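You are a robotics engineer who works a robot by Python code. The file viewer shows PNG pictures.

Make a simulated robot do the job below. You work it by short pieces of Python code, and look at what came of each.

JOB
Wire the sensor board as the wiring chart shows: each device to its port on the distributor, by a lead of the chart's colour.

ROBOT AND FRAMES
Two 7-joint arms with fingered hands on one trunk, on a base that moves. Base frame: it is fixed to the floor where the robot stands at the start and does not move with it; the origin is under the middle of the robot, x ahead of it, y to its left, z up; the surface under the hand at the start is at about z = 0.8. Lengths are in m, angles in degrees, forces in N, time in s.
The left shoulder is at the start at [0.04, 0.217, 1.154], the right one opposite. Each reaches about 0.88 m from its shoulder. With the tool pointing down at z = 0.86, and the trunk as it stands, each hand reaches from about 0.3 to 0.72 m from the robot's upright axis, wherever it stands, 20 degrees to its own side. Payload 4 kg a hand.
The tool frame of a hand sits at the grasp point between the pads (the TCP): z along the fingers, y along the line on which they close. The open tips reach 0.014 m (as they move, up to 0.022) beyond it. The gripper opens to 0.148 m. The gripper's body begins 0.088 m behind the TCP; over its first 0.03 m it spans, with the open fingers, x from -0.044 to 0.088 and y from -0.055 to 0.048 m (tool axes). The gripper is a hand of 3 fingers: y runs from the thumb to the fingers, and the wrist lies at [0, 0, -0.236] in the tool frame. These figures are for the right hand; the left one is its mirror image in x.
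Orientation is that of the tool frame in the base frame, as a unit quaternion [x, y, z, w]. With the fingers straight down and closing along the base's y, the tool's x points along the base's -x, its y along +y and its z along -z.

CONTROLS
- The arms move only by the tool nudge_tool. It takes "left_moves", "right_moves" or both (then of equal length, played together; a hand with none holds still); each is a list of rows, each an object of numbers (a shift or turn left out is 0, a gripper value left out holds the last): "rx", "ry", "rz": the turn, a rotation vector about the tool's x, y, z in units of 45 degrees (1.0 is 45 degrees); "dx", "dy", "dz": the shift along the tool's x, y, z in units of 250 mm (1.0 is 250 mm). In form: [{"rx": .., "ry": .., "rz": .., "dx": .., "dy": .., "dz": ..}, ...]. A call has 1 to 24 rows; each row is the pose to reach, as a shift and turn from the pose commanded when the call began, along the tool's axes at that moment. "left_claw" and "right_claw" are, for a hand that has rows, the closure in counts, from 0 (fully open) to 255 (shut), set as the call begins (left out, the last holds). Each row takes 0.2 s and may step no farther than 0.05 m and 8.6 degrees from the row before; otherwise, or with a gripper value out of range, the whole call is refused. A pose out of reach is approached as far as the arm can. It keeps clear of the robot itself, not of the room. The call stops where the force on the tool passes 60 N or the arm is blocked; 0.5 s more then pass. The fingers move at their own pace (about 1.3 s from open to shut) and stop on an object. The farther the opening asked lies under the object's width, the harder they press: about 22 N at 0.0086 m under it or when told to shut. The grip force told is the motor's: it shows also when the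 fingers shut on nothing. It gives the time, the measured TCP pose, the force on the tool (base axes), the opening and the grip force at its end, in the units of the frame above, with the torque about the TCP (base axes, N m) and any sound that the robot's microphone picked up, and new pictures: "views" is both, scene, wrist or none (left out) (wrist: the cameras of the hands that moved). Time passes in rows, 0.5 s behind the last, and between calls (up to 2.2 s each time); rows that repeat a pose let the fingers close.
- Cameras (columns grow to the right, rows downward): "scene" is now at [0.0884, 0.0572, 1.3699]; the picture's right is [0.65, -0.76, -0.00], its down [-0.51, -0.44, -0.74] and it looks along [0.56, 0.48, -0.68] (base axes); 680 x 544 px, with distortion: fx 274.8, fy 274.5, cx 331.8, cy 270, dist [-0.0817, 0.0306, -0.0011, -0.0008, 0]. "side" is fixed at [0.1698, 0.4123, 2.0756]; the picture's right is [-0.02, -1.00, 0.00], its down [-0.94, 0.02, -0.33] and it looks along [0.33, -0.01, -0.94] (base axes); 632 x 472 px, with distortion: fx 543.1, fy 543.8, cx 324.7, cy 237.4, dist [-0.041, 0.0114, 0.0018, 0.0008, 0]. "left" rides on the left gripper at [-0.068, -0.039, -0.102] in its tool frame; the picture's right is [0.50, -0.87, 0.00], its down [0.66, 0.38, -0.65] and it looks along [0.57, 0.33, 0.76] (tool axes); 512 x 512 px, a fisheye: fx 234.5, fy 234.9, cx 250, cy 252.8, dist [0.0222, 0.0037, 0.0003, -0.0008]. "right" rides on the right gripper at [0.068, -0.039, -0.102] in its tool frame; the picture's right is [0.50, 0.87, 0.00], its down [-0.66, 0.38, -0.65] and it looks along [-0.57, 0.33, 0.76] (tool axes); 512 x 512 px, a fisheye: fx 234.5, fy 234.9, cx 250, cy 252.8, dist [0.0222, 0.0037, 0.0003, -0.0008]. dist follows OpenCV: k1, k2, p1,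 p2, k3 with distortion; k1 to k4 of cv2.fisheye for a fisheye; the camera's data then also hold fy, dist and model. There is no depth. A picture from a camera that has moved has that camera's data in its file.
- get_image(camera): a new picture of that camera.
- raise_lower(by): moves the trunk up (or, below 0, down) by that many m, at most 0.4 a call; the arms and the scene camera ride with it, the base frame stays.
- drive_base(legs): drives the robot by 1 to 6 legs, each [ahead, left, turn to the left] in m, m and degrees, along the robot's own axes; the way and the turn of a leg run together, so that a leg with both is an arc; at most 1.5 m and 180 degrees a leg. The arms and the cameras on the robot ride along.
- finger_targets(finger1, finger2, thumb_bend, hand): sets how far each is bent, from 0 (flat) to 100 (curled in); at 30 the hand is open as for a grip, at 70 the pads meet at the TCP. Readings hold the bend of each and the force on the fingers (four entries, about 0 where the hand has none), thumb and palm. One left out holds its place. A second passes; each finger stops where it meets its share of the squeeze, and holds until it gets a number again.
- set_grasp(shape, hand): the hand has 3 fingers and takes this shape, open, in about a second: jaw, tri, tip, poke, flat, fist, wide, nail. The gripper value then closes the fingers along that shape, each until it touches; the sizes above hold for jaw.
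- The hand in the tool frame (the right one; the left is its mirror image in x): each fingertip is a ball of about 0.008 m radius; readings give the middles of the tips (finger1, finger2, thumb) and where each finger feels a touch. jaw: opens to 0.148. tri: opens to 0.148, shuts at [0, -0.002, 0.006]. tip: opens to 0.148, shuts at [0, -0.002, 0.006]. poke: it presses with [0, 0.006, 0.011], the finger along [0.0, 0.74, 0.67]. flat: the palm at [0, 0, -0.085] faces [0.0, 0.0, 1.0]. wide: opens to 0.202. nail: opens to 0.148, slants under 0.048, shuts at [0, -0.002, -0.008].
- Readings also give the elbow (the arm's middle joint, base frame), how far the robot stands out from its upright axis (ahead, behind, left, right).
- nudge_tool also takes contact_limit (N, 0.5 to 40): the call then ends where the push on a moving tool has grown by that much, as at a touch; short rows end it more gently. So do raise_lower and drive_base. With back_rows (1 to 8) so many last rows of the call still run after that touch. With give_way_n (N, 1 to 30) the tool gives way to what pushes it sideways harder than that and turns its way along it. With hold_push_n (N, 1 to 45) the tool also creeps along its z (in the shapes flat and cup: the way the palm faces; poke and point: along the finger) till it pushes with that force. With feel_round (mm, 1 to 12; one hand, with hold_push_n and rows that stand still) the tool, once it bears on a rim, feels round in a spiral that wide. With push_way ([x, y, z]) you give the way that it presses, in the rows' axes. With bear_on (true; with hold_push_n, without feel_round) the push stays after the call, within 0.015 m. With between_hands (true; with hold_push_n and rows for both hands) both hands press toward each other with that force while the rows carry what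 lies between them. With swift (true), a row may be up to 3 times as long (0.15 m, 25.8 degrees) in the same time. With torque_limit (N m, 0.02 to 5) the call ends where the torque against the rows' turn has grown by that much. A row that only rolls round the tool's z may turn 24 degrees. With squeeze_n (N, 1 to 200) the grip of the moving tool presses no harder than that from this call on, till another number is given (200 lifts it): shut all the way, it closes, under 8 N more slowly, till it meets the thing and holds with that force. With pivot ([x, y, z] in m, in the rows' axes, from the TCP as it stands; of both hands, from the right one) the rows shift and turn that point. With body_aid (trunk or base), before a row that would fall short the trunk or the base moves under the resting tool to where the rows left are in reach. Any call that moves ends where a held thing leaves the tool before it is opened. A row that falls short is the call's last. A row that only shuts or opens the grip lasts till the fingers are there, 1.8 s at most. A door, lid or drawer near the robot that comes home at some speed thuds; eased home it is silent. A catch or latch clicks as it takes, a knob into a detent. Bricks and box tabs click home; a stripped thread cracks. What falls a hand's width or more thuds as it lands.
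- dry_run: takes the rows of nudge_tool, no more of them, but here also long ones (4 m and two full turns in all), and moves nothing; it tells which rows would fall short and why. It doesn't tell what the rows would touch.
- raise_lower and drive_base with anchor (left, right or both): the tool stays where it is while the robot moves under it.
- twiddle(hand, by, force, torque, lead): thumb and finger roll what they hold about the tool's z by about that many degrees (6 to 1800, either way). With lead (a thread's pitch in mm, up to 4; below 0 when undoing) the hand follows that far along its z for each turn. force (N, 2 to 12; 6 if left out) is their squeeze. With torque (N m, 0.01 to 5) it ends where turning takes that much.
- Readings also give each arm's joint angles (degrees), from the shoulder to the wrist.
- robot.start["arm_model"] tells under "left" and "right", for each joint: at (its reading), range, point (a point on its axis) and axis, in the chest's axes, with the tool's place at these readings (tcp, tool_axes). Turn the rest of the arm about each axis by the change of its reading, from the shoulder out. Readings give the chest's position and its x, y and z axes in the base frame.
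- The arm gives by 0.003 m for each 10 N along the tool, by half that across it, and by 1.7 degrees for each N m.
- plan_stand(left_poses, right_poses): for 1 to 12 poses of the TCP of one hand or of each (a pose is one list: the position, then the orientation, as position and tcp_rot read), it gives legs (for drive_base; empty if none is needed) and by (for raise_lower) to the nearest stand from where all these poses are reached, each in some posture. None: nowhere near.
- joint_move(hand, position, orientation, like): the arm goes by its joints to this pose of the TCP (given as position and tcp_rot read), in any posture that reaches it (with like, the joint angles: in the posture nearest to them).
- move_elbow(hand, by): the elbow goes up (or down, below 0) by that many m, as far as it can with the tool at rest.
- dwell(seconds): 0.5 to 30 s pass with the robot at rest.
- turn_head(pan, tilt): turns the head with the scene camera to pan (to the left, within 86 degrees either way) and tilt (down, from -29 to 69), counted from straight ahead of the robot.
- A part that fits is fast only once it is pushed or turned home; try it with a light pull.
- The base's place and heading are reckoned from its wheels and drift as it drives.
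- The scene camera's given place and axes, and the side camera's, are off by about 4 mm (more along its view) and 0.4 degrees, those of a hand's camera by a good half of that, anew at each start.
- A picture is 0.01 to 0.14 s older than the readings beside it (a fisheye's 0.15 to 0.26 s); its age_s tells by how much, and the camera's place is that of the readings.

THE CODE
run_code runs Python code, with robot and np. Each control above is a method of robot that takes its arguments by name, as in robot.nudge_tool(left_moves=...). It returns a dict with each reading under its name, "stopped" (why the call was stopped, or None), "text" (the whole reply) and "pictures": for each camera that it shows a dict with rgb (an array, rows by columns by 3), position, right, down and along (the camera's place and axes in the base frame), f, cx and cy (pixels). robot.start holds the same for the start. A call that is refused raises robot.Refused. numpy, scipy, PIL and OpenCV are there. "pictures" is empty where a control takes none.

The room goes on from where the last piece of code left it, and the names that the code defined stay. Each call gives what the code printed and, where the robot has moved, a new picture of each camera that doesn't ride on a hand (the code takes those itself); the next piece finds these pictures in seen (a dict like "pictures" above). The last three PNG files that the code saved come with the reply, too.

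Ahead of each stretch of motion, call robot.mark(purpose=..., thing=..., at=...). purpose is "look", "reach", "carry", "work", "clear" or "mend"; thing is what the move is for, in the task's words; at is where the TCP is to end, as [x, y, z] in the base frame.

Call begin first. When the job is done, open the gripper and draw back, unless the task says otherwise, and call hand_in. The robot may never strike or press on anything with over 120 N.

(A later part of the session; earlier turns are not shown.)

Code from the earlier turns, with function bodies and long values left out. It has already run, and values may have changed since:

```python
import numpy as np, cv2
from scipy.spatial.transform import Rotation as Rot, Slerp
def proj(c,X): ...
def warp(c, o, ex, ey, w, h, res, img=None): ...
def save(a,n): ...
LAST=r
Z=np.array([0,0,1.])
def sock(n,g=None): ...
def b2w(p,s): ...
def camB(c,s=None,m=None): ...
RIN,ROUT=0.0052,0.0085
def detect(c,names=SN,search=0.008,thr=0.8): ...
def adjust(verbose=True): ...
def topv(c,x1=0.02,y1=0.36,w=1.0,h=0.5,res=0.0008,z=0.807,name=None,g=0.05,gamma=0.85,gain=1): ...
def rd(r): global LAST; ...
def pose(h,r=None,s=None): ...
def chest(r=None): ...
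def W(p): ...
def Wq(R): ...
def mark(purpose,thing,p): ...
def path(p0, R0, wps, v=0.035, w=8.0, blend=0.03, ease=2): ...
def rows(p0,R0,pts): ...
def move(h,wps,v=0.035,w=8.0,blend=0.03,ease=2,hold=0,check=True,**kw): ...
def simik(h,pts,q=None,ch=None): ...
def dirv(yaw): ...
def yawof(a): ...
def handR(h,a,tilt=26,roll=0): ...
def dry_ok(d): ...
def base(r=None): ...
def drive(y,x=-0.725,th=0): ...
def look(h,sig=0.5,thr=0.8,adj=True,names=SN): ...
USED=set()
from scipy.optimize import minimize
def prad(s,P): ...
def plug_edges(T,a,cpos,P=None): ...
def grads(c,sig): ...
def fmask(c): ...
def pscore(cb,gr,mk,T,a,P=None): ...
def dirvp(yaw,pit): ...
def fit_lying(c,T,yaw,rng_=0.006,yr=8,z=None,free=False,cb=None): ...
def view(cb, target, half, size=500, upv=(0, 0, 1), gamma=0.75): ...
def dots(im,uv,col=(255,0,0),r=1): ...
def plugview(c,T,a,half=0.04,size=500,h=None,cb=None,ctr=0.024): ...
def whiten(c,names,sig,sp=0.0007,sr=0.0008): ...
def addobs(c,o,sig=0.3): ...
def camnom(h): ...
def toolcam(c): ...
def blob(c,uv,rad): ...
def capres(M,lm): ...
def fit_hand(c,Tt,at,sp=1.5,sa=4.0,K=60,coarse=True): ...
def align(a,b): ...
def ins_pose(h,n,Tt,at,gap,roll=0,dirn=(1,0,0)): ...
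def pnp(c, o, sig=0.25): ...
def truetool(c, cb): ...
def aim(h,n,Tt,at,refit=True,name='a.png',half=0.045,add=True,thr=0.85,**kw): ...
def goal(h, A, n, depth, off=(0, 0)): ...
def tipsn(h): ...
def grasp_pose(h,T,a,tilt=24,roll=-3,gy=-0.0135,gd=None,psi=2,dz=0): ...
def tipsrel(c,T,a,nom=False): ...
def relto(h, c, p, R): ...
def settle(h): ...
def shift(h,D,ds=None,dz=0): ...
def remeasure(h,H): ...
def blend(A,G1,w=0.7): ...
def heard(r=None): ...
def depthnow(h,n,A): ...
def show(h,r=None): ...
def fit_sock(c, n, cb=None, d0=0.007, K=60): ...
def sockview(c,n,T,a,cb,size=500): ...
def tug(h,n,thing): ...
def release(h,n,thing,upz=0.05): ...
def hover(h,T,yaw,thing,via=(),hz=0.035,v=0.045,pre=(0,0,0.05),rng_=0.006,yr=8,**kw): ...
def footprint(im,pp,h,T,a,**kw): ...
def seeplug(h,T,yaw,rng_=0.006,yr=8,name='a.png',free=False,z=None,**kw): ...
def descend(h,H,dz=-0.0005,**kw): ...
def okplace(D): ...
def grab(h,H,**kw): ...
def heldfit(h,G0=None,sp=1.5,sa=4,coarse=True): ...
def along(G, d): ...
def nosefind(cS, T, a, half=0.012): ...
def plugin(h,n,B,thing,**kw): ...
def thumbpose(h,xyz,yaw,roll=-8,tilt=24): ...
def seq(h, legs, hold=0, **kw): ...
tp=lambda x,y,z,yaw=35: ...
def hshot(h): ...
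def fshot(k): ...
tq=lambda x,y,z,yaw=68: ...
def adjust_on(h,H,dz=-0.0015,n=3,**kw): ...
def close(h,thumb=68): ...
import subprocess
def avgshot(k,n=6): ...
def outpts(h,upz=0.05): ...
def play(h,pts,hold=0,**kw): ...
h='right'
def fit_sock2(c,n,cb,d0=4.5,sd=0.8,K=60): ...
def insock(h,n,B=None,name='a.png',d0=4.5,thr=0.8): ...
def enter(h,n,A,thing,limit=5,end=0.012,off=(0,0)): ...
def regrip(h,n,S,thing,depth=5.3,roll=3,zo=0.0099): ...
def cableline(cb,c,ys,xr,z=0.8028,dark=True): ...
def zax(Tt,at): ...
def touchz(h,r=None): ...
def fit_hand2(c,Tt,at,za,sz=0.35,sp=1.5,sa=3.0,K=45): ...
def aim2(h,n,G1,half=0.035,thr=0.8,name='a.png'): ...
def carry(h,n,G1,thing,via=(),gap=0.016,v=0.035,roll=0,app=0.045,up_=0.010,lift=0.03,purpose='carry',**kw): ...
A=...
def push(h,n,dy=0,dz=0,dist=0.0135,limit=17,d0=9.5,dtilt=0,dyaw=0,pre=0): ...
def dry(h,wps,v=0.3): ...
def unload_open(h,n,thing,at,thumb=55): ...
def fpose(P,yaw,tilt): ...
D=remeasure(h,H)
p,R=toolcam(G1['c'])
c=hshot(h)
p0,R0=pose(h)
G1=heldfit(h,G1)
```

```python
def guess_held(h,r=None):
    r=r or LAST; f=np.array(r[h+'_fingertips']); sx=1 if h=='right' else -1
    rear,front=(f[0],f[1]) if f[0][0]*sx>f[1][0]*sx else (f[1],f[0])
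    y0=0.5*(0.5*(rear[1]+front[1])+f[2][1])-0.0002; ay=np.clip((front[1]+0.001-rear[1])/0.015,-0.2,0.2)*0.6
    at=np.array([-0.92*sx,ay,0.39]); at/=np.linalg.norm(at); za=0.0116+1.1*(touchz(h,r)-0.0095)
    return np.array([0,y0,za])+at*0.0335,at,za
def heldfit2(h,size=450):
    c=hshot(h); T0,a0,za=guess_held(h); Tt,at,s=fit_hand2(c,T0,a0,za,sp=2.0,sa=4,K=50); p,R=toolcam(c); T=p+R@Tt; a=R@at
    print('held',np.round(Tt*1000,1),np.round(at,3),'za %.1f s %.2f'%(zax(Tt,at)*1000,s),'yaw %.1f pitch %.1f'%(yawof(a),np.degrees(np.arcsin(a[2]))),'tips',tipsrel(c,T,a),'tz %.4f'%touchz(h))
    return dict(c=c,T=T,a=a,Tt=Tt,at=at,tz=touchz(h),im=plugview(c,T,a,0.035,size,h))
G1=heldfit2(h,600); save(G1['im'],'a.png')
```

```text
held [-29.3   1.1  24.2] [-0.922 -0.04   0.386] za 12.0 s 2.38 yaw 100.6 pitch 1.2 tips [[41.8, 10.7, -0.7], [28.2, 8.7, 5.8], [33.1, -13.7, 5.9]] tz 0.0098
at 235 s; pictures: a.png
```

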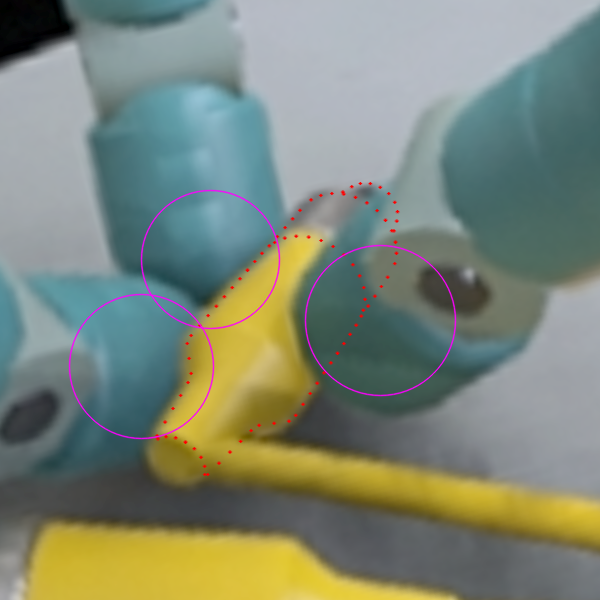

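```python
def aim2(h,n,G1,half=0.035,thr=0.8,name='a.png'):
    c=hshot(h); o={k:f for k,f in detect(c,search=0.005,thr=thr).items() if k not in USED}; addobs(c,{k:f for k,f in o.items() if f['sc']>0.87},0.25)
    cb,d,rms=pnp(c,o); tz=touchz(h); tzm=0.5*(tz+G1['tz']) if abs(tz-G1['tz'])<0.0009 else tz; za=0.0116+1.1*(tzm-0.0095)
    dy=(np.mean(np.array(LAST[h+'_fingertips'])[:,1]*[0.75,0.75,1.5])-np.mean(np.array(G1['c']['r'][h+'_fingertips'])[:,1]*[0.75,0.75,1.5])); Ti=G1['Tt']+[0,dy,0]
    T0,a0,s0=fit_hand(c,Ti,G1['at'],sp=1.2,sa=3,K=40,coarse=True)
    Tt,at,s=fit_hand2(c,Ti,G1['at'],za); p,R=truetool(c,cb); T=p+R@Tt; a=R@at
    print('socks',list(o),'rms %.2f'%rms,'| touch z %.4f (at grip %.4f) za %.1f dy %.1f| free fit'%(tz,G1['tz'],za*1000,dy*1000),np.round(T0*1000,1),np.round(a0,3),'za %.1f s %.2f'%(zax(T0,a0)*1000,s0),'| held fit',np.round(Tt*1000,1),np.round(at,3),'za %.1f s %.2f'%(zax(Tt,at)*1000,s))
    print('  tip-socket mm',np.round((T-sock(n))*1000,1),'yaw %.1f pitch %.1f'%(yawof(a),np.degrees(np.arcsin(a[2]))),'| true tcp',p,'true-read',np.round((p-pose(h)[0])*1000,1),'tilt if level %.1f, reach %.1f'%(np.degrees(np.arcsin(at[2])),Tt@at*1000))
    im,pp=view(cb,T-0.018*a,half,560,gamma=0.6); im0=im.copy(); X,_,w=plug_edges(T,a,cb['position']); dots(im,pp(X[w>0]))
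    an=np.linspace(0,6.28,30); dots(im,pp(sock(n)+0.01*np.c_[0*an,np.cos(an),np.sin(an)]),(0,255,0)); dots(im,pp(sock(n)[None]),(0,255,0),2)
    save(np.hstack([im0,im]),name)
    return dict(c=c,cb=cb,Tt=Tt,at=at,p=p,R=R,T=T,a=a,o=o)
A=carry(h,'X4',G1,'yellow lead to X4',via=[((-0.345,-0.005,0.87),98),((-0.23,0.045,0.925),45)],roll=2,lift=0,app=0.05,up_=0.018,v=0.04)
```

```text
t 238.7 stop: - p [-0.0528  0.0614  0.8737] F [ 0.6 -0.1 -0.8] q [80, 20, -84, 74, -147, 93, 116] | grip 16.5 [65.0, 68.0, 69.0] [8.8, 8.7, 0.0, 0.0, 16.6, 0.1] []
touch [[0.0081, 0.0081, 0.0091], [-0.006, 0.0068, 0.0147], [0.0009, -0.0067, 0.0093]]
socks ['X7'] rms 0.03 | touch z 0.0110 (at grip 0.0098) za 13.3 dy 0.0| free fit [-28.3   0.6  26.5] [-0.907 -0.022  0.42 ] za 13.4 s 2.12 | held fit [-28.2   0.5  26.4] [-0.907 -0.023  0.421] za 13.3 s 2.12
  tip-socket mm [-15.6  -3.8  -2. ] yaw 0.8 pitch -2.2 | true tcp [-0.0517  0.0607  0.8726] true-read [ 1.1 -0.7 -1.1] tilt if level 24.9, reach 36.7
at 239 s; pictures: scene, side, a.png
```

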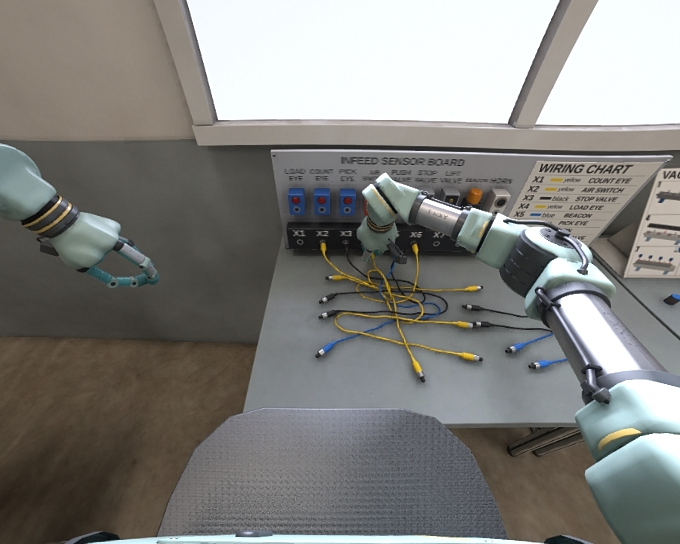

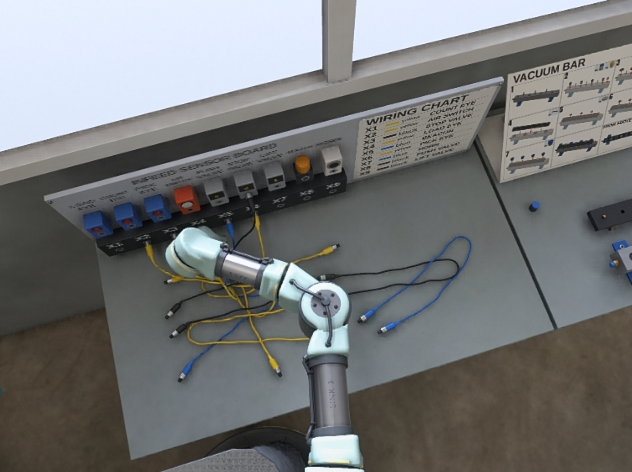

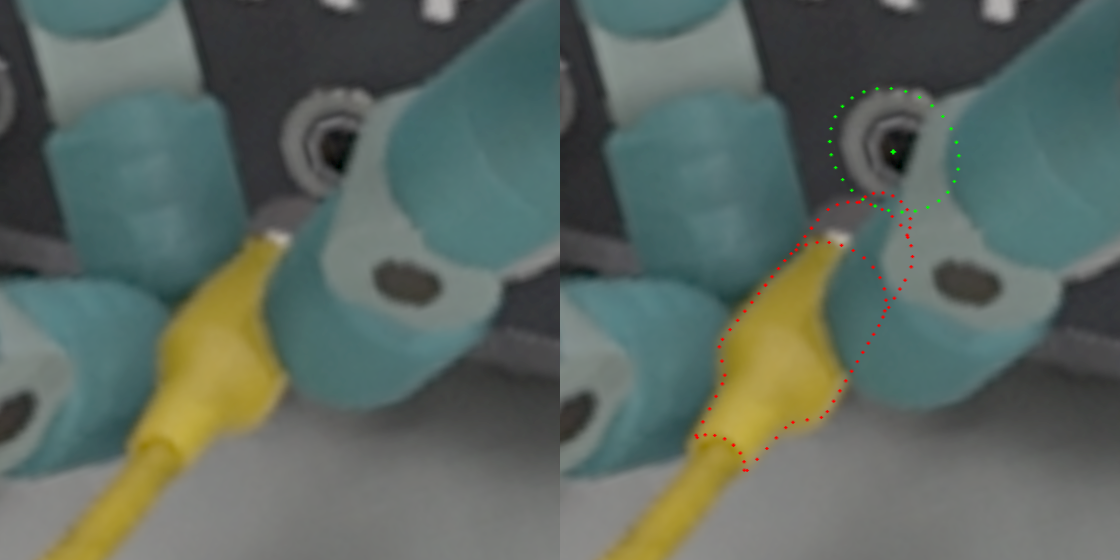

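```python
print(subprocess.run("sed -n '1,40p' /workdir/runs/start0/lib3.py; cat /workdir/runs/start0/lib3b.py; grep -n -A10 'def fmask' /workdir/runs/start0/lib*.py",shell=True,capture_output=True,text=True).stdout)
```

```text
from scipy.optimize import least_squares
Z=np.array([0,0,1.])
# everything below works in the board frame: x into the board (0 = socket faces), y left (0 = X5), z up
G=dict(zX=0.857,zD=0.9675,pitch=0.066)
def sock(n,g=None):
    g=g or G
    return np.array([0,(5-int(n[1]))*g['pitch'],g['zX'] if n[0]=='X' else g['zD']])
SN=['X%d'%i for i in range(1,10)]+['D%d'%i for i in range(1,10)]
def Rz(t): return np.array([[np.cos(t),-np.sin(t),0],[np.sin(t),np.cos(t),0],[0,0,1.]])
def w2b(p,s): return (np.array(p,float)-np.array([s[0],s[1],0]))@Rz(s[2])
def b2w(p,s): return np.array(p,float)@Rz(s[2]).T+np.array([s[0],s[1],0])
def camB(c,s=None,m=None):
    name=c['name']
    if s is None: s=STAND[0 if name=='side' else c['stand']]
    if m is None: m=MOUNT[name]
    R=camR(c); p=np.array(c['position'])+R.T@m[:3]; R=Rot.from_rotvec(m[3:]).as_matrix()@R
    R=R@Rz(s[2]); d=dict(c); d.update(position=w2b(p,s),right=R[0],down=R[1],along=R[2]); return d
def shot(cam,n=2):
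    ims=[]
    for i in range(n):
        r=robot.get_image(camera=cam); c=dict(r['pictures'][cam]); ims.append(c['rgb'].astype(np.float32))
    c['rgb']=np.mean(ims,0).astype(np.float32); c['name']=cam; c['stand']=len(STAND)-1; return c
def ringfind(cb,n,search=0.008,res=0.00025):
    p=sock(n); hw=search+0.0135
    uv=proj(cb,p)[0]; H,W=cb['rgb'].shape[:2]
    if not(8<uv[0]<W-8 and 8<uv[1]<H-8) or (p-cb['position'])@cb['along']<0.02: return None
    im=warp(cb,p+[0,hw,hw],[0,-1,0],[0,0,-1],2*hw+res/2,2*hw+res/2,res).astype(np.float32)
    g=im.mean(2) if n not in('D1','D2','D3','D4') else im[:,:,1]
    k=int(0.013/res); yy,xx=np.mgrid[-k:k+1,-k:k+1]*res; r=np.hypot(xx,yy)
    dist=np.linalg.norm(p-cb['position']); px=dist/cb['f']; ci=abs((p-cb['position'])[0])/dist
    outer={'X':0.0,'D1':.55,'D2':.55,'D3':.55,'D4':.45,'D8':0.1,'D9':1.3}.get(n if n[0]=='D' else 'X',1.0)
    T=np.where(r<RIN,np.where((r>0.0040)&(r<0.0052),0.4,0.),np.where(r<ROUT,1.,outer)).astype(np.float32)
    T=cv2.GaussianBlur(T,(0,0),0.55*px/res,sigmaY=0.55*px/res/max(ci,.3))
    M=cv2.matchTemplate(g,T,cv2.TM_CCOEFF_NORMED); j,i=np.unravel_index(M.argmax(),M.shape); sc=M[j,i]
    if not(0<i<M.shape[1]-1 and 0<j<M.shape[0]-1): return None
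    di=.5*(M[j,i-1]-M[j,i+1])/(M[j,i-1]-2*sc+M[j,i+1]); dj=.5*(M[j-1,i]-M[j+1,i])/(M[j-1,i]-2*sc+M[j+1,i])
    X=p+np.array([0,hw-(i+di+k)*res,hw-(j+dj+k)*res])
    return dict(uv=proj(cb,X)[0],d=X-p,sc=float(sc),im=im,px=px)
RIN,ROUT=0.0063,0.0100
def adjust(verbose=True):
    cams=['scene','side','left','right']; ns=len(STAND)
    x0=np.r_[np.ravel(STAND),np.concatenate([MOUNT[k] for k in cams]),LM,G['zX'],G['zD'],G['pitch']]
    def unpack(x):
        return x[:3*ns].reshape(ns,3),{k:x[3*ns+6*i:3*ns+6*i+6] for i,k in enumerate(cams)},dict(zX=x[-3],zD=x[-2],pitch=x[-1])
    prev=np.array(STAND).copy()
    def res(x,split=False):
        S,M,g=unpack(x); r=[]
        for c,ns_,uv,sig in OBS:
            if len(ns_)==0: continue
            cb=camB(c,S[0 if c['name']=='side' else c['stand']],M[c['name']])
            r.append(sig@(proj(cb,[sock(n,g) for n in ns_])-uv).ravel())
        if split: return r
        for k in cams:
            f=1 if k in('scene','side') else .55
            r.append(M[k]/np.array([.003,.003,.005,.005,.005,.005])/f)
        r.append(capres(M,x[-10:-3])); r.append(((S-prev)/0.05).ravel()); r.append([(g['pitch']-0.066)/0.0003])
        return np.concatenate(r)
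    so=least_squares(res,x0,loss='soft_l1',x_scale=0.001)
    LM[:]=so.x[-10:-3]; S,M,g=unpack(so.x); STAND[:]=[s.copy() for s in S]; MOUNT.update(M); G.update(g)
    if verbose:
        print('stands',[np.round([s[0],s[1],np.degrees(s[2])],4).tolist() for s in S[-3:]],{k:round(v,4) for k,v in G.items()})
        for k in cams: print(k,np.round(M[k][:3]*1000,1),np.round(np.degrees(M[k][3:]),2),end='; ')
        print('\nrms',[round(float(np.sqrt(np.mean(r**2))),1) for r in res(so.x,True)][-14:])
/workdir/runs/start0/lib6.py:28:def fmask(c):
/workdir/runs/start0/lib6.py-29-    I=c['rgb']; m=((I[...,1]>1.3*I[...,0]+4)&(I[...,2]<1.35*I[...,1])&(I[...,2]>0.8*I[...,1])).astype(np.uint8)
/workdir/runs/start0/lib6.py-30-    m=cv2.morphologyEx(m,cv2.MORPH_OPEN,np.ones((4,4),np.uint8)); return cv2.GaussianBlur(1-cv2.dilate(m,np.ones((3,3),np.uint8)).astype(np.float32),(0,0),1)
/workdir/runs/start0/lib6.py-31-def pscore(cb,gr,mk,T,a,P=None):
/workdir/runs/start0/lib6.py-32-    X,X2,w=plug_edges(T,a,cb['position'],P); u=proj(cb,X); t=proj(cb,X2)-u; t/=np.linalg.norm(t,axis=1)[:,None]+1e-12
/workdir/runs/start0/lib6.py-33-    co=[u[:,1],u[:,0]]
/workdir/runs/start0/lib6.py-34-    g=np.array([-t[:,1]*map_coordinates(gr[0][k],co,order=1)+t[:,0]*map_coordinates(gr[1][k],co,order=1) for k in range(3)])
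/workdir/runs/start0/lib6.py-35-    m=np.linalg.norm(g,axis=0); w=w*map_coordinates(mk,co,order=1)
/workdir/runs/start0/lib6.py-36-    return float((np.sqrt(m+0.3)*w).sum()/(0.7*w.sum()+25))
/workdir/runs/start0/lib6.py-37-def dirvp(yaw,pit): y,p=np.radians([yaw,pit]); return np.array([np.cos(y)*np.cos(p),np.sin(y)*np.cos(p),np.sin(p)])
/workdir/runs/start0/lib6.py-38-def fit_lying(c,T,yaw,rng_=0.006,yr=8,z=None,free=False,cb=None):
at 239 s; pictures: none, as the robot has not moved
```

```python
def ringfind_m(cb,n,T=None,a=None,search=0.004,res=0.00025):
    p=sock(n); hw=search+0.0135; I=cb['rgb']; g_=I[...,1]
    m=((g_-I[...,0]>0.09*g_+1.5)&(I[...,2]<1.25*g_)).astype(np.uint8); m=cv2.morphologyEx(m,cv2.MORPH_OPEN,np.ones((3,3),np.uint8)); m=cv2.morphologyEx(m,cv2.MORPH_CLOSE,np.ones((9,9),np.uint8))
    if T is not None:
        X,_,w=plug_edges(T,a,cb['position']); cv2.fillConvexPoly(m,cv2.convexHull(np.round(proj(cb,X)).astype(np.int32)),1)
    m=cv2.dilate(m,np.ones((4,4),np.uint8))
    W=lambda c_:warp(c_,p+[0,hw,hw],[0,-1,0],[0,0,-1],2*hw+res/2,2*hw+res/2,res).astype(np.float32)
    im=W(cb); wm=W(dict(cb,rgb=np.repeat((255.*(1-m))[...,None],3,2).astype(np.float32)))[...,0]/255
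    g=im.mean(2) if n not in('D1','D2','D3','D4') else im[:,:,1]
    k=int(0.013/res); yy,xx=np.mgrid[-k:k+1,-k:k+1]*res; r=np.hypot(xx,yy)
    dist=np.linalg.norm(p-cb['position']); px=dist/cb['f']; ci=abs((p-cb['position'])[0])/dist
    outer={'X':0.0,'D1':.55,'D2':.55,'D3':.55,'D4':.45,'D8':0.1,'D9':1.3}.get(n if n[0]=='D' else 'X',1.0)
    Tm=np.where(r<RIN,np.where((r>0.0040)&(r<0.0052),0.4,0.),np.where(r<ROUT,1.,outer)).astype(np.float32)
    Tm=cv2.GaussianBlur(Tm,(0,0),0.55*px/res,sigmaY=0.55*px/res/max(ci,.3)); one=(r<0.013).astype(np.float32); Tm*=one
    cc=lambda x,t:cv2.matchTemplate(np.ascontiguousarray(x,np.float32),t,cv2.TM_CCORR)
    N=cc(wm,one)+1e-6; sg=cc(wm*g,one); st=cc(wm,Tm); M=(cc(wm*g,Tm)-sg*st/N)/np.sqrt(np.maximum((cc(wm*g*g,one)-sg**2/N)*(cc(wm,Tm*Tm)-st**2/N),1e-6))
    j,i=np.unravel_index(M.argmax(),M.shape); sc=M[j,i]
    if not(0<i<M.shape[1]-1 and 0<j<M.shape[0]-1): return None
    di=.5*(M[j,i-1]-M[j,i+1])/(M[j,i-1]-2*sc+M[j,i+1]); dj=.5*(M[j-1,i]-M[j+1,i])/(M[j-1,i]-2*sc+M[j+1,i])
    X=p+np.array([0,hw-(i+di+k)*res,hw-(j+dj+k)*res])
    return dict(uv=proj(cb,X)[0],d=X-p,sc=float(sc),vis=float(N[j,i]/one.sum()),im=im*(0.5+0.5*wm[...,None]),px=px)
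def retarget(A,n):
    c=A['c']; p0,R0=toolcam(c); f=ringfind_m(camB(c),n,p0+R0@A['Tt'],R0@A['at'])
    if f is None: print('target not found'); return A
    print('target',n,np.round(f['d']*1000,1),'sc %.2f vis %.2f'%(f['sc'],f['vis']))
    if f['sc']<0.75 or f['vis']<0.25: return A
    o=dict(A['o']); o[n]=f; cb,d,rms=pnp(c,o); p,R=truetool(c,cb)
    # what is left on the target itself goes into the tool's place
    f2=ringfind_m(cb,n,p+R@A['Tt'],R@A['at']); e=f2['d'] if f2 else np.zeros(3); p=p-e
    B=dict(A,cb=cb,p=p,R=R,T=p+R@A['Tt'],a=R@A['at']); print('  rms %.2f left'%rms,np.round(e*1000,1),'tip-socket',np.round((B['T']-sock(n))*1000,1),'yaw %.1f pitch %.1f'%(yawof(B['a']),np.degrees(np.arcsin(B['a'][2]))),'true tcp',p); B['fim']=f['im']; return B
B=retarget(A,'X4'); save(cv2.resize(np.clip(B['fim']*2,0,255).astype(np.uint8),None,fx=3,fy=3),'a.png')
```

```text
target X4 [ 0.  -1.5  0.8] sc 0.90 vis 0.40
  rms 0.09 left [0.  0.  0.2] tip-socket [-17.1  -2.4  -1.7] yaw 0.9 pitch -2.2 true tcp [-0.0533  0.062   0.8729]
at 239 s; pictures: a.png
```

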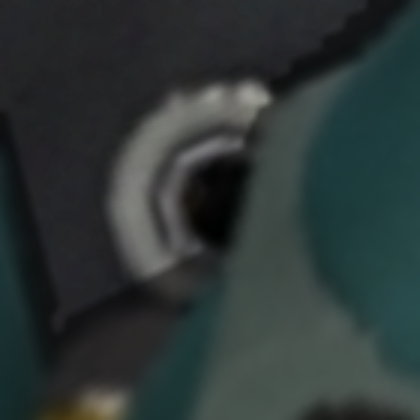

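```python
S=enter(h,'X4',B,'yellow lead in X4'); print('tz',touchz(h),LAST['right_fingertips'])
```

```text
t 241.1 stop: stopped in row 10 (right hand): the held thing left the tool; the commanded p [-0.0316  0.0659  0.8745] F [-0.7  0.2  0.4] q [83, 17, -88, 70, -144, 88, 119] | grip 0.0 [70.0, 69.0, 69.0] [0.1, 0.0, 0.1, 0.0, 0.1, 0.0] []
[] true tcp [-0.0327  0.0678  0.8749] read [-0.0316  0.0659  0.8745]
 by the hold: tip-socket [4.  2.7 1.6] yaw -0.3 pitch -0.0
in socket: depth,yaw,pitch,dy,dz [([14.6, -1.2, 8.2, 0.3, 0.1], np.float64(-67.9)), ([14.6, -1.2, 8.2, 0.3, 0.1], np.float64(-67.9)), ([14.6, -1.3, 8.2, 0.3, 0.1], np.float64(-67.9))]
 with depth prior [([4.4, -10.1, 6.8, -0.9, -0.7], -57.3), ([4.3, -10.1, 6.8, -0.9, -0.7], -57.3)]
 in hand [-27.5  -3.7  28.3] [-0.931 -0.195  0.308] None
tz None [[0.0071, 0.0012, 0.0058], [-0.0068, 0.0038, 0.0059], [-0.0002, -0.0099, 0.0059]]
at 241 s; pictures: scene, side, a.png
```

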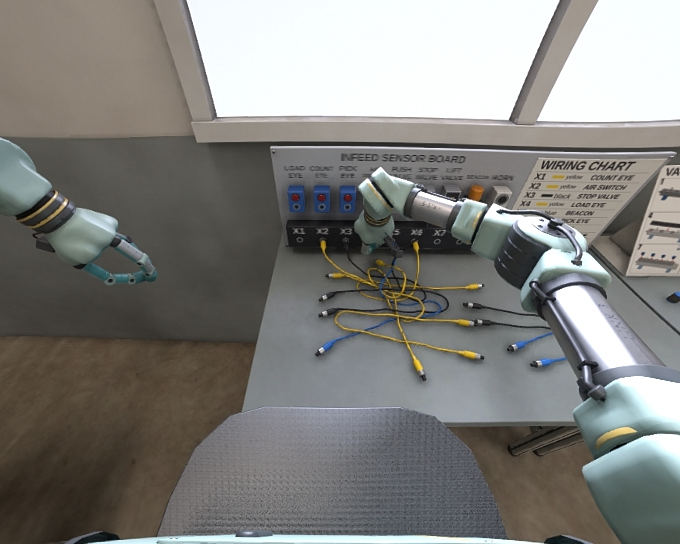

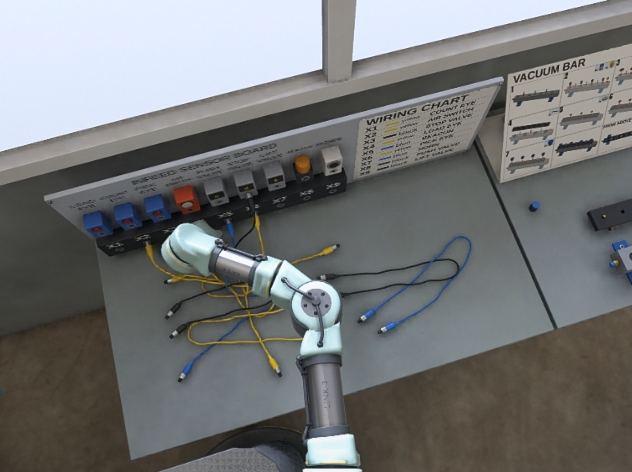

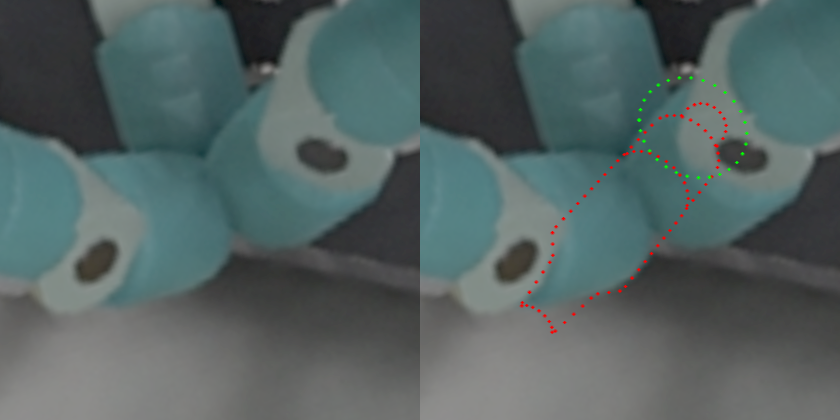

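```python
print(heard(),LAST['stopped'])
c=hshot(h); save(c['rgb'],'c.png'); cS=avgshot('scene',4); topv(cS,0.05,0.24,0.4,0.3,0.0004,name='b.png',g=0.02)
topv(c,0.03,0.18,0.27,0.2,0.00027,g=0.02,z=0.807,name='a.png')
```

```text
[] stopped in row 10 (right hand): the held thing left the tool; the commanded pose is now the measured one
at 241 s; pictures: c.png, b.png, a.png
```

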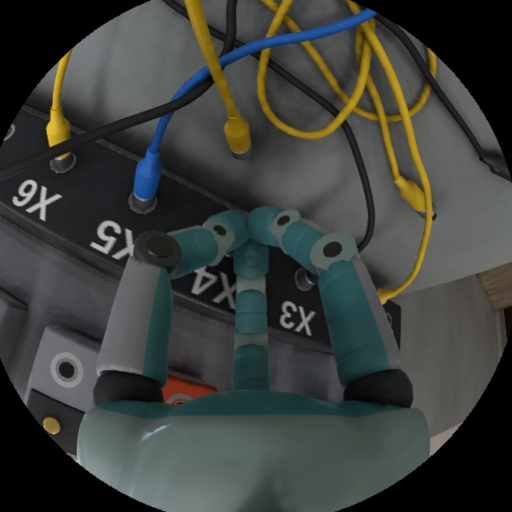

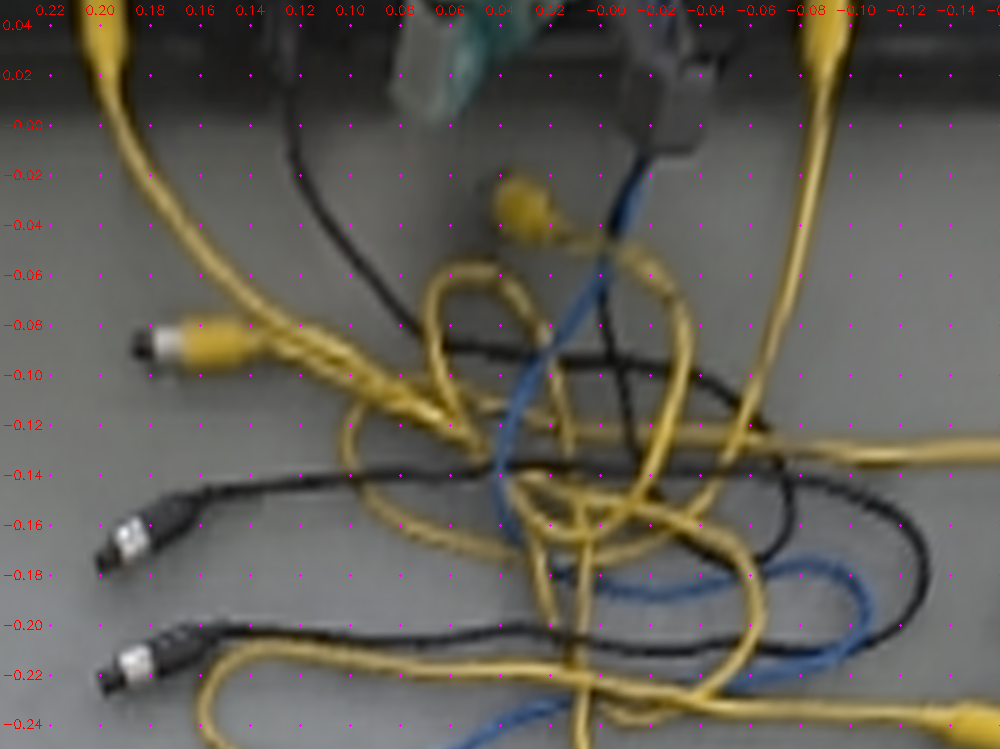

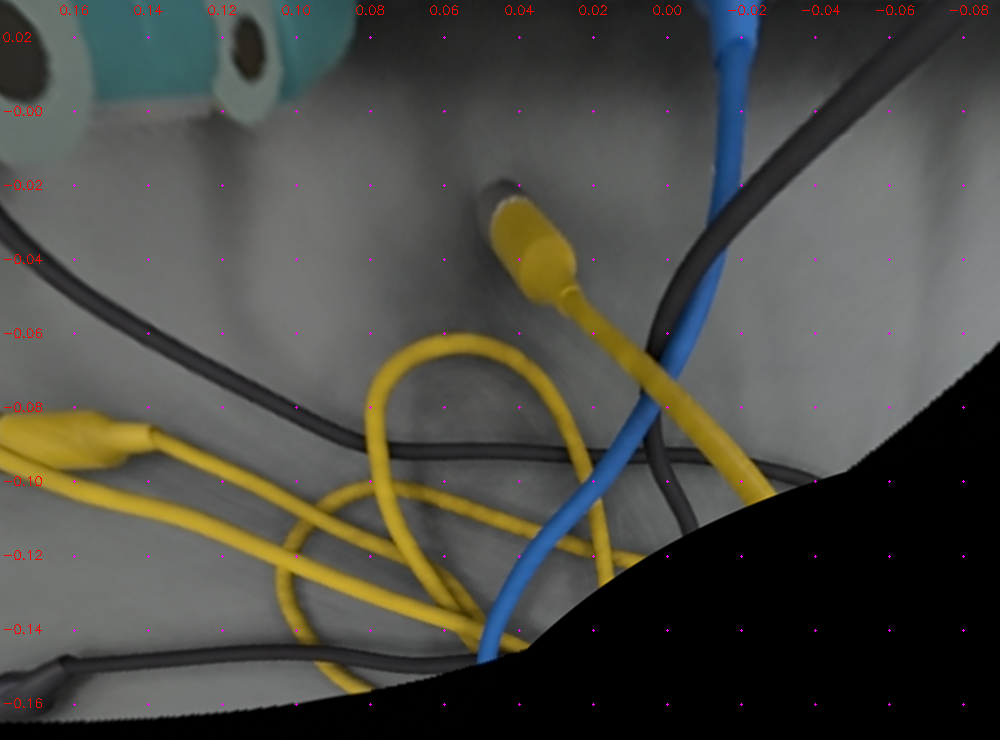

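```python
o={k:f for k,f in detect(c,search=0.005,thr=0.75).items() if k not in USED}; print(list(o)); cb=pnp(c,o)[0]; cbS=camB(cS); print(cb['position'],cbS['position'])
mk=fmask(c); g=grads(c,0.9); g2=grads(c,1.8); gS=grads(cS,0.7); mkS=np.ones(cS['rgb'].shape[:2],np.float32)
def TaH(x):
    a=dirvp(x[2]*3,x[3]*3); pr=np.radians(x[3]*3); return np.array([x[0]*0.001,x[1]*0.001,0.8+0.0042*np.cos(pr)+(x[4]*0.001 if len(x)>4 else 0)]),a
r_=np.random.default_rng(0); X=np.c_[r_.uniform(-35,-5,4000),r_.uniform(35,60,4000),r_.uniform(5,22,4000),r_.uniform(-20,-5,4000)]
sc=np.array([pscore(cb,g2,mk,*TaH(x)) for x in X]); res=[]
for x0 in X[np.argsort(-sc)[:8]]:
    so=minimize(lambda x:-pscore(cb,g,mk,*TaH(x))-0.3*pscore(cbS,gS,mkS,*TaH(x)),x0,method='Nelder-Mead',options=dict(initial_simplex=np.vstack([x0,x0+np.eye(4)]),xatol=0.03,fatol=1e-4)); res.append(so)
res.sort(key=lambda s:s.fun); print([(np.round(s.x*[1,1,3,3],1).tolist(),round(s.fun,2)) for s in res])
TH,aH=TaH(res[0].x); cD=avgshot('side',4); cL=avgshot('left',4)
save(np.hstack([plugview(c,TH,aH,0.04,450,cb=cb),plugview(cS,TH,aH,0.05,450),plugview(cL,TH,aH,0.06,450)]),'a.png')
```

```text
[]
[-0.1368  0.0275  0.9399] [-0.6129  0.1608  1.3602]
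<string>:13: RuntimeWarning: invalid value encountered in arccos
[([-26.1, 43.6, 22.7, -32.7], np.float64(-3.45)), ([-26.1, 43.6, 22.7, -32.6], np.float64(-3.45)), ([-26.1, 43.6, 22.6, -32.6], np.float64(-3.45)), ([-26.1, 43.6, 22.7, -32.6], np.float64(-3.45)), ([-26.1, 43.6, 22.7, -32.6], np.float64(-3.45)), ([-26.1, 43.6, 22.7, -32.6], np.float64(-3.45)), ([-23.4, 46.7, 25.5, -30.2], np.float64(-3.15)), ([-23.4, 46.6, 25.9, -29.1], np.float64(-3.13))]
at 241 s; pictures: a.png
```

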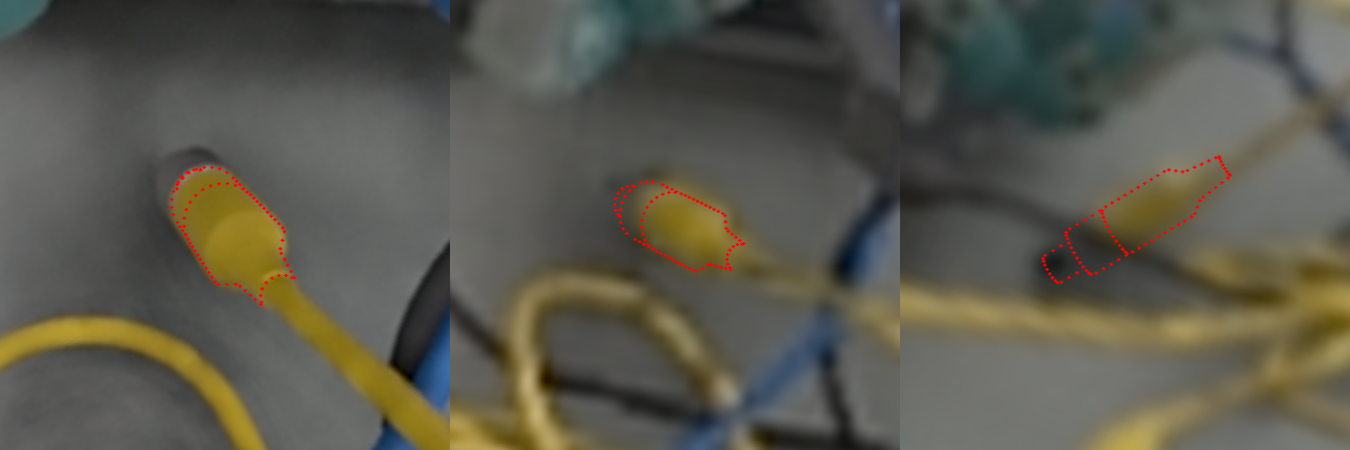

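```python
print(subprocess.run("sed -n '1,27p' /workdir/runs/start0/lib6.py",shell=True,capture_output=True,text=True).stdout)
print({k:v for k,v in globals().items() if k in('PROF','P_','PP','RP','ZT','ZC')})
```

```text
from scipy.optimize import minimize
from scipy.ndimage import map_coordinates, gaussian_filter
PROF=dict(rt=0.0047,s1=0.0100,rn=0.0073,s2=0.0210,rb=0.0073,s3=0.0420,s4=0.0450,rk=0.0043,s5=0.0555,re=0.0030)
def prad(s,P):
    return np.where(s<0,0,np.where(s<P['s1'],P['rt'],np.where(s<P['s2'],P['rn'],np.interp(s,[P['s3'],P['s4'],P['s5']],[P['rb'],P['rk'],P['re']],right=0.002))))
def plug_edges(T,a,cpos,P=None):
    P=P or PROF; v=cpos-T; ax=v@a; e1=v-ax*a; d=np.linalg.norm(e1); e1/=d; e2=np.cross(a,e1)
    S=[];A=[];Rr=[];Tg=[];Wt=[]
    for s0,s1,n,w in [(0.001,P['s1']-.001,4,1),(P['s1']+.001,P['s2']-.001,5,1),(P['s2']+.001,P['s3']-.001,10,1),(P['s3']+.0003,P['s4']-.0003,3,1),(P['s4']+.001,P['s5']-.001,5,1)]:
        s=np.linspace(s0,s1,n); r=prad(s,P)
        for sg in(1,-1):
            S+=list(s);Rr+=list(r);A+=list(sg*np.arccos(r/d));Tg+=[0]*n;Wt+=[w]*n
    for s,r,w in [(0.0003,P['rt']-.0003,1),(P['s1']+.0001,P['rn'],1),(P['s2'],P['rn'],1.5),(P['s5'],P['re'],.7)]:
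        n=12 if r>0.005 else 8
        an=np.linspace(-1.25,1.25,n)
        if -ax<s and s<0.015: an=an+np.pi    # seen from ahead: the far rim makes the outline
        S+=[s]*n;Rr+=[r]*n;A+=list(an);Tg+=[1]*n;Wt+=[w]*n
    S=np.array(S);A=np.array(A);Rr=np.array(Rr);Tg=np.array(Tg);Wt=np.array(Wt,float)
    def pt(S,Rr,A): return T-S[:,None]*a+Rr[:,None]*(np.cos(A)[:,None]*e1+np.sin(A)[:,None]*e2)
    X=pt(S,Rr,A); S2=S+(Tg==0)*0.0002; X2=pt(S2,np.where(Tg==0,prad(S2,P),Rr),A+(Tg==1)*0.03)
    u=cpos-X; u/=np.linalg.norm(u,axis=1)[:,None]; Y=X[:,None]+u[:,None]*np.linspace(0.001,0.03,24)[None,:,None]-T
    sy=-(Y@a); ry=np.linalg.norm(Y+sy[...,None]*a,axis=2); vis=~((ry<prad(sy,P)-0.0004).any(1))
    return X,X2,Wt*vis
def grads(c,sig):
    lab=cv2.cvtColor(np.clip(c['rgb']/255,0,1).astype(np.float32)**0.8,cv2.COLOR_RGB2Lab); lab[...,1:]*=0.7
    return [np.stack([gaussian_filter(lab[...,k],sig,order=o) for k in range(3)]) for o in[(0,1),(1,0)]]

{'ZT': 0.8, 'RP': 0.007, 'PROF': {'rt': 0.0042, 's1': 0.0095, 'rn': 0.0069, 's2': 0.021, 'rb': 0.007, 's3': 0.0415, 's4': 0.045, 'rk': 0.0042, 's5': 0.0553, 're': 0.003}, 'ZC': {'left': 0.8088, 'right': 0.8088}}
at 241 s; pictures: none, as the robot has not moved
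```

```python
def circ(T,a,s,r,n=24):
    e1=np.cross(Z,a); e1/=np.linalg.norm(e1); e2=np.cross(a,e1); an=np.arange(n)*2*np.pi/n; return T-s*a+r*(np.cos(an)[:,None]*e1+np.sin(an)[:,None]*e2)
def ysil(pp,T,a,size,cab=0.008):
    m=np.zeros((size*2,size*2),np.uint8)
    for (s0,r0),(s1,r1) in [((0.021,0.007),(0.0415,0.007)),((0.0415,0.007),(0.045,0.0042)),((0.045,0.0042),(0.0553,0.003)),((0.055,0.0022),(0.055+cab,0.0022))]:
        u=pp(np.vstack([circ(T,a,s0,r0),circ(T,a,s1,r1)])); cv2.fillConvexPoly(m,cv2.convexHull(np.round((u*2+0.5)*16).astype(np.int32)),255,cv2.LINE_AA,4)
    return cv2.resize(m,(size,size),interpolation=cv2.INTER_AREA).astype(np.float32)/255
ctr=TH-0.033*aH; VV=[]
for cc,cb_,wt in ((c,cb,1),(cS,cbS,0.35),(cL,camB(cL),0.35)):
    im,pp=view(cb_,ctr,0.03,120,gamma=1); I=im.astype(np.float32); ye=(0.5*(I[...,0]+I[...,1])-I[...,2])/(0.5*(I[...,0]+I[...,1])+5)
    px=np.linalg.norm(ctr-cb_['position'])/cb_['f']/0.0005; W_=cv2.dilate((ysil(pp,TH,aH,120,0.001)>0.1).astype(np.uint8),np.ones((27,27),np.uint8))>0
    VV.append((ye,pp,px,wt,W_,im))
def ycost(T,a):
    t=0
    for ye,pp,px,wt,W_,im in VV:
        m=cv2.GaussianBlur(ysil(pp,T,a,120),(0,0),0.8*px); t+=wt*(1-np.corrcoef(m[W_],ye[W_])[0,1])
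    return t
x0=np.array([-22,46,25/3,-31/3]); so=minimize(lambda x:ycost(*TaH(x)),x0,method='Nelder-Mead',options=dict(initial_simplex=np.vstack([x0,x0+np.eye(4)]),xatol=0.03,fatol=1e-5)); print(so.x*[1,1,3,3],so.fun)
TH,aH=TaH(so.x)
save(np.hstack([plugview(c,TH,aH,0.04,450,cb=cb),plugview(cS,TH,aH,0.05,450),plugview(cL,TH,aH,0.06,450)]),'a.png')
C=TH-0.035*aH; print('grip point',C,'boot end',TH-0.055*aH)
```

```text
[-23.0007  46.7483  25.7929 -29.1539] 0.11685323268118185
grip point [-0.0505  0.0334  0.8207] boot end [-0.0662  0.0258  0.8305]
at 241 s; pictures: a.png
```

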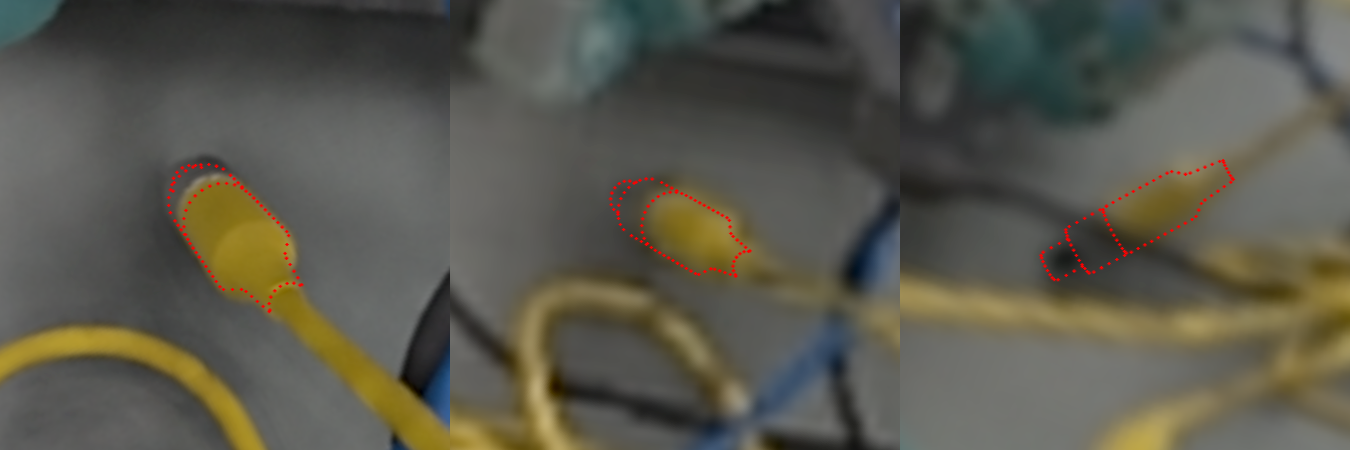

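```python
def air_pose(h,T,a,tilt=27,roll=32,gd=0.0345,gy=-0.0145,za=0.0075):
    R=handR(h,a,tilt,roll); return T-a*gd-R@np.array([0,gy,za]),R
pg,R=air_pose(h,TH,aH); print(pg,np.round(R.T,2))
mark('mend','yellow lead for X4',pg)
rd(robot.finger_targets(finger1=70,finger2=70,thumb_bend=56,hand=h)); show(h)
p0,R0=pose(h); Rm=R0@Rot.from_rotvec(0.4*Rot.from_matrix(R0.T@R).as_rotvec()).as_matrix()
pts=path(p0,R0,[(np.array([-0.062,0.066,0.876]),Rm),(pg-R[:,2]*0.042,R),(pg-R[:,2]*0.03,R)],v=0.028,blend=0.012,ease=2)
play(h,pts,hold=1)
c2=hshot(h); cb2=camB(c2); cS=avgshot('scene',3)
save(np.hstack([plugview(c2,TH,aH,0.045,500),cv2.resize(c2['rgb'],(500,500)),plugview(cS,TH,aH,0.05,500)]),'a.png')
```

```text
[-0.0606  0.0462  0.8204] [[-0.76 -0.64  0.1 ]
 [-0.6   0.65 -0.46]
 [ 0.23 -0.41 -0.88]]
t 242.0 stop: - p [-0.0317  0.0658  0.8746] F [ 0.2  0.2 -0.2] q [83, 17, -88, 70, -144, 88, 119] | grip 0.0 [70.0, 70.0, 56.0] [0.0, 0.0, 0.0, 0.0, 0.0, 0.1] []
t 244.8 stop: - p [-0.0678  0.0594  0.8466] F [ 0.6 -0.2  0.1] q [90, 2, -110, 54, -136, 103, 73] | grip 0.0 [70.0, 69.0, 56.0] [0.0, 0.1, 0.0, 0.0, 0.0, 0.0] []
at 245 s; pictures: scene, side, a.png
```

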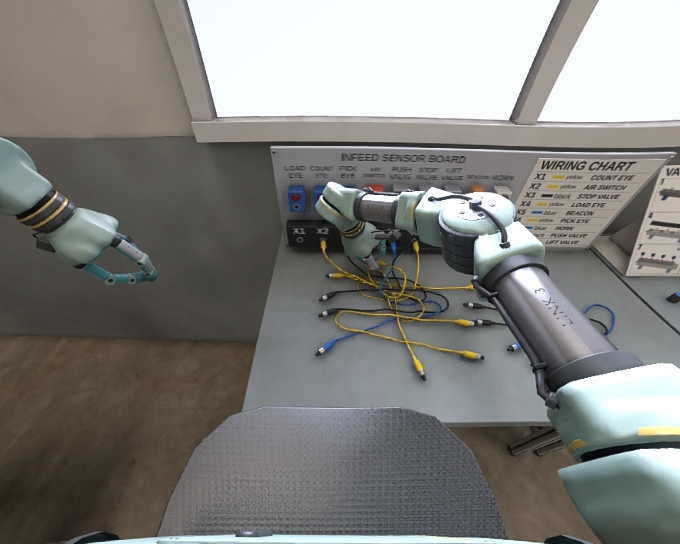

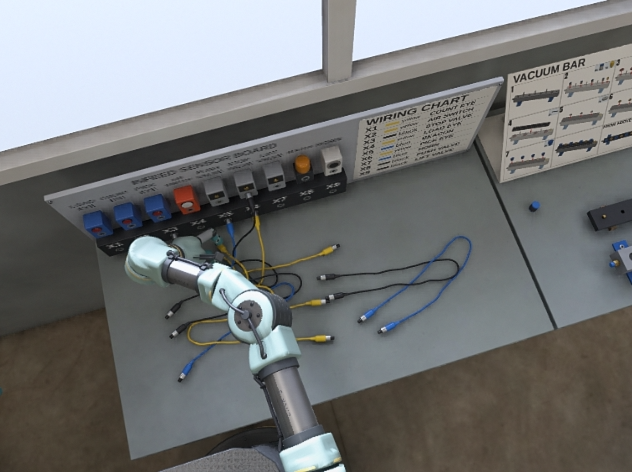

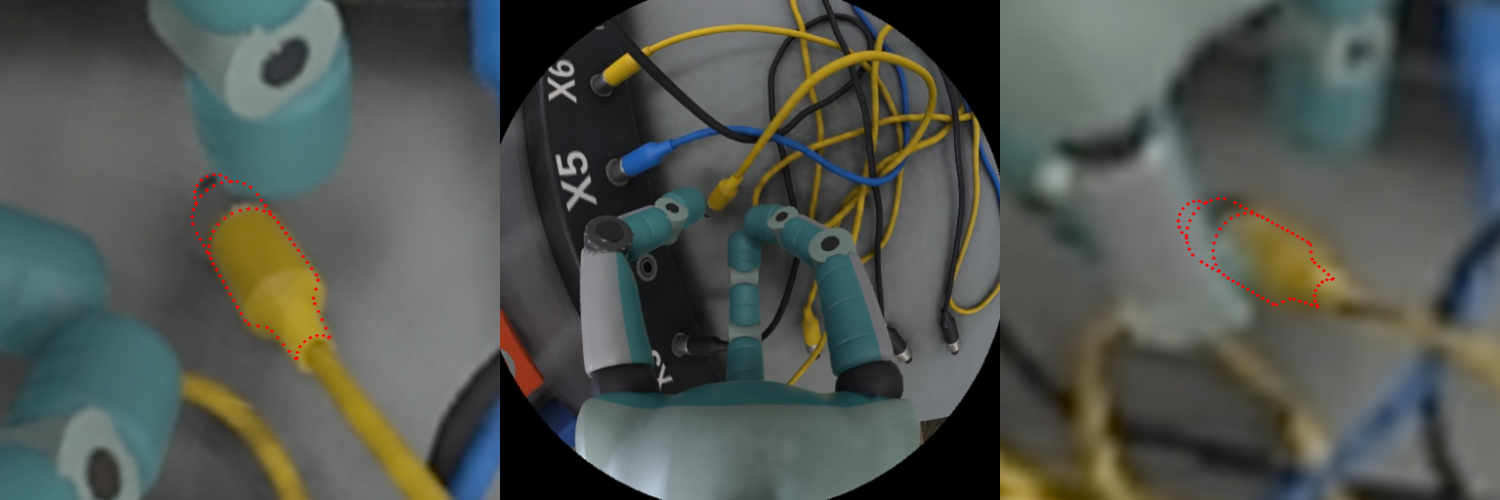

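```python
mk2=fmask(c2); g22=grads(c2,0.9)
def mkVV(views,T,a):
    ctr=T-0.033*a; V=[]
    for cb_,wt in views:
        im,pp=view(cb_,ctr,0.03,120,gamma=1); I=im.astype(np.float32); ye=(0.5*(I[...,0]+I[...,1])-I[...,2])/(0.5*(I[...,0]+I[...,1])+5)
        px=np.linalg.norm(ctr-cb_['position'])/cb_['f']/0.0005; W_=cv2.dilate((ysil(pp,T,a,120,0.001)>0.1).astype(np.uint8),np.ones((21,21),np.uint8))>0
        V.append((ye,pp,px,wt,W_,im))
    return V
VV=mkVV([(cb,1),(cb2,1),(cbS,0.3),(camB(cL),0.3)],TH,aH)
out=[]
for dz in (0,2,4):
    x0=np.array([-23,46,25/3,-30/3,dz]); so=minimize(lambda x:ycost(*TaH(x))*10-0.5*pscore(cb,g,mk,*TaH(x))-pscore(cb2,g22,mk2,*TaH(x)),x0,method='Nelder-Mead',options=dict(initial_simplex=np.vstack([x0,x0+np.eye(5)]),xatol=0.03,fatol=1e-4,maxfev=700)); print(so.x*[1,1,3,3,1],so.fun); out.append(so)
so=min(out,key=lambda s:s.fun); TH2,aH2=TaH(so.x); print('grip point',TH2-0.035*aH2)
save(np.hstack([plugview(c,TH2,aH2,0.04,450,cb=cb),plugview(c2,TH2,aH2,0.04,450),plugview(cS,TH2,aH2,0.05,450)]),'a.png')
```

```text
[-22.8343  47.5944  27.0026 -25.6284   2.4272] -2.949535784074375
[-22.8246  47.5525  26.9735 -25.6631   2.3638] -2.9502418237343333
[-23.0436  47.2402  26.6671 -26.3343   2.0743] -2.9379114145750673
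grip point [-0.0509  0.0332  0.8213]
at 245 s; pictures: a.png
```

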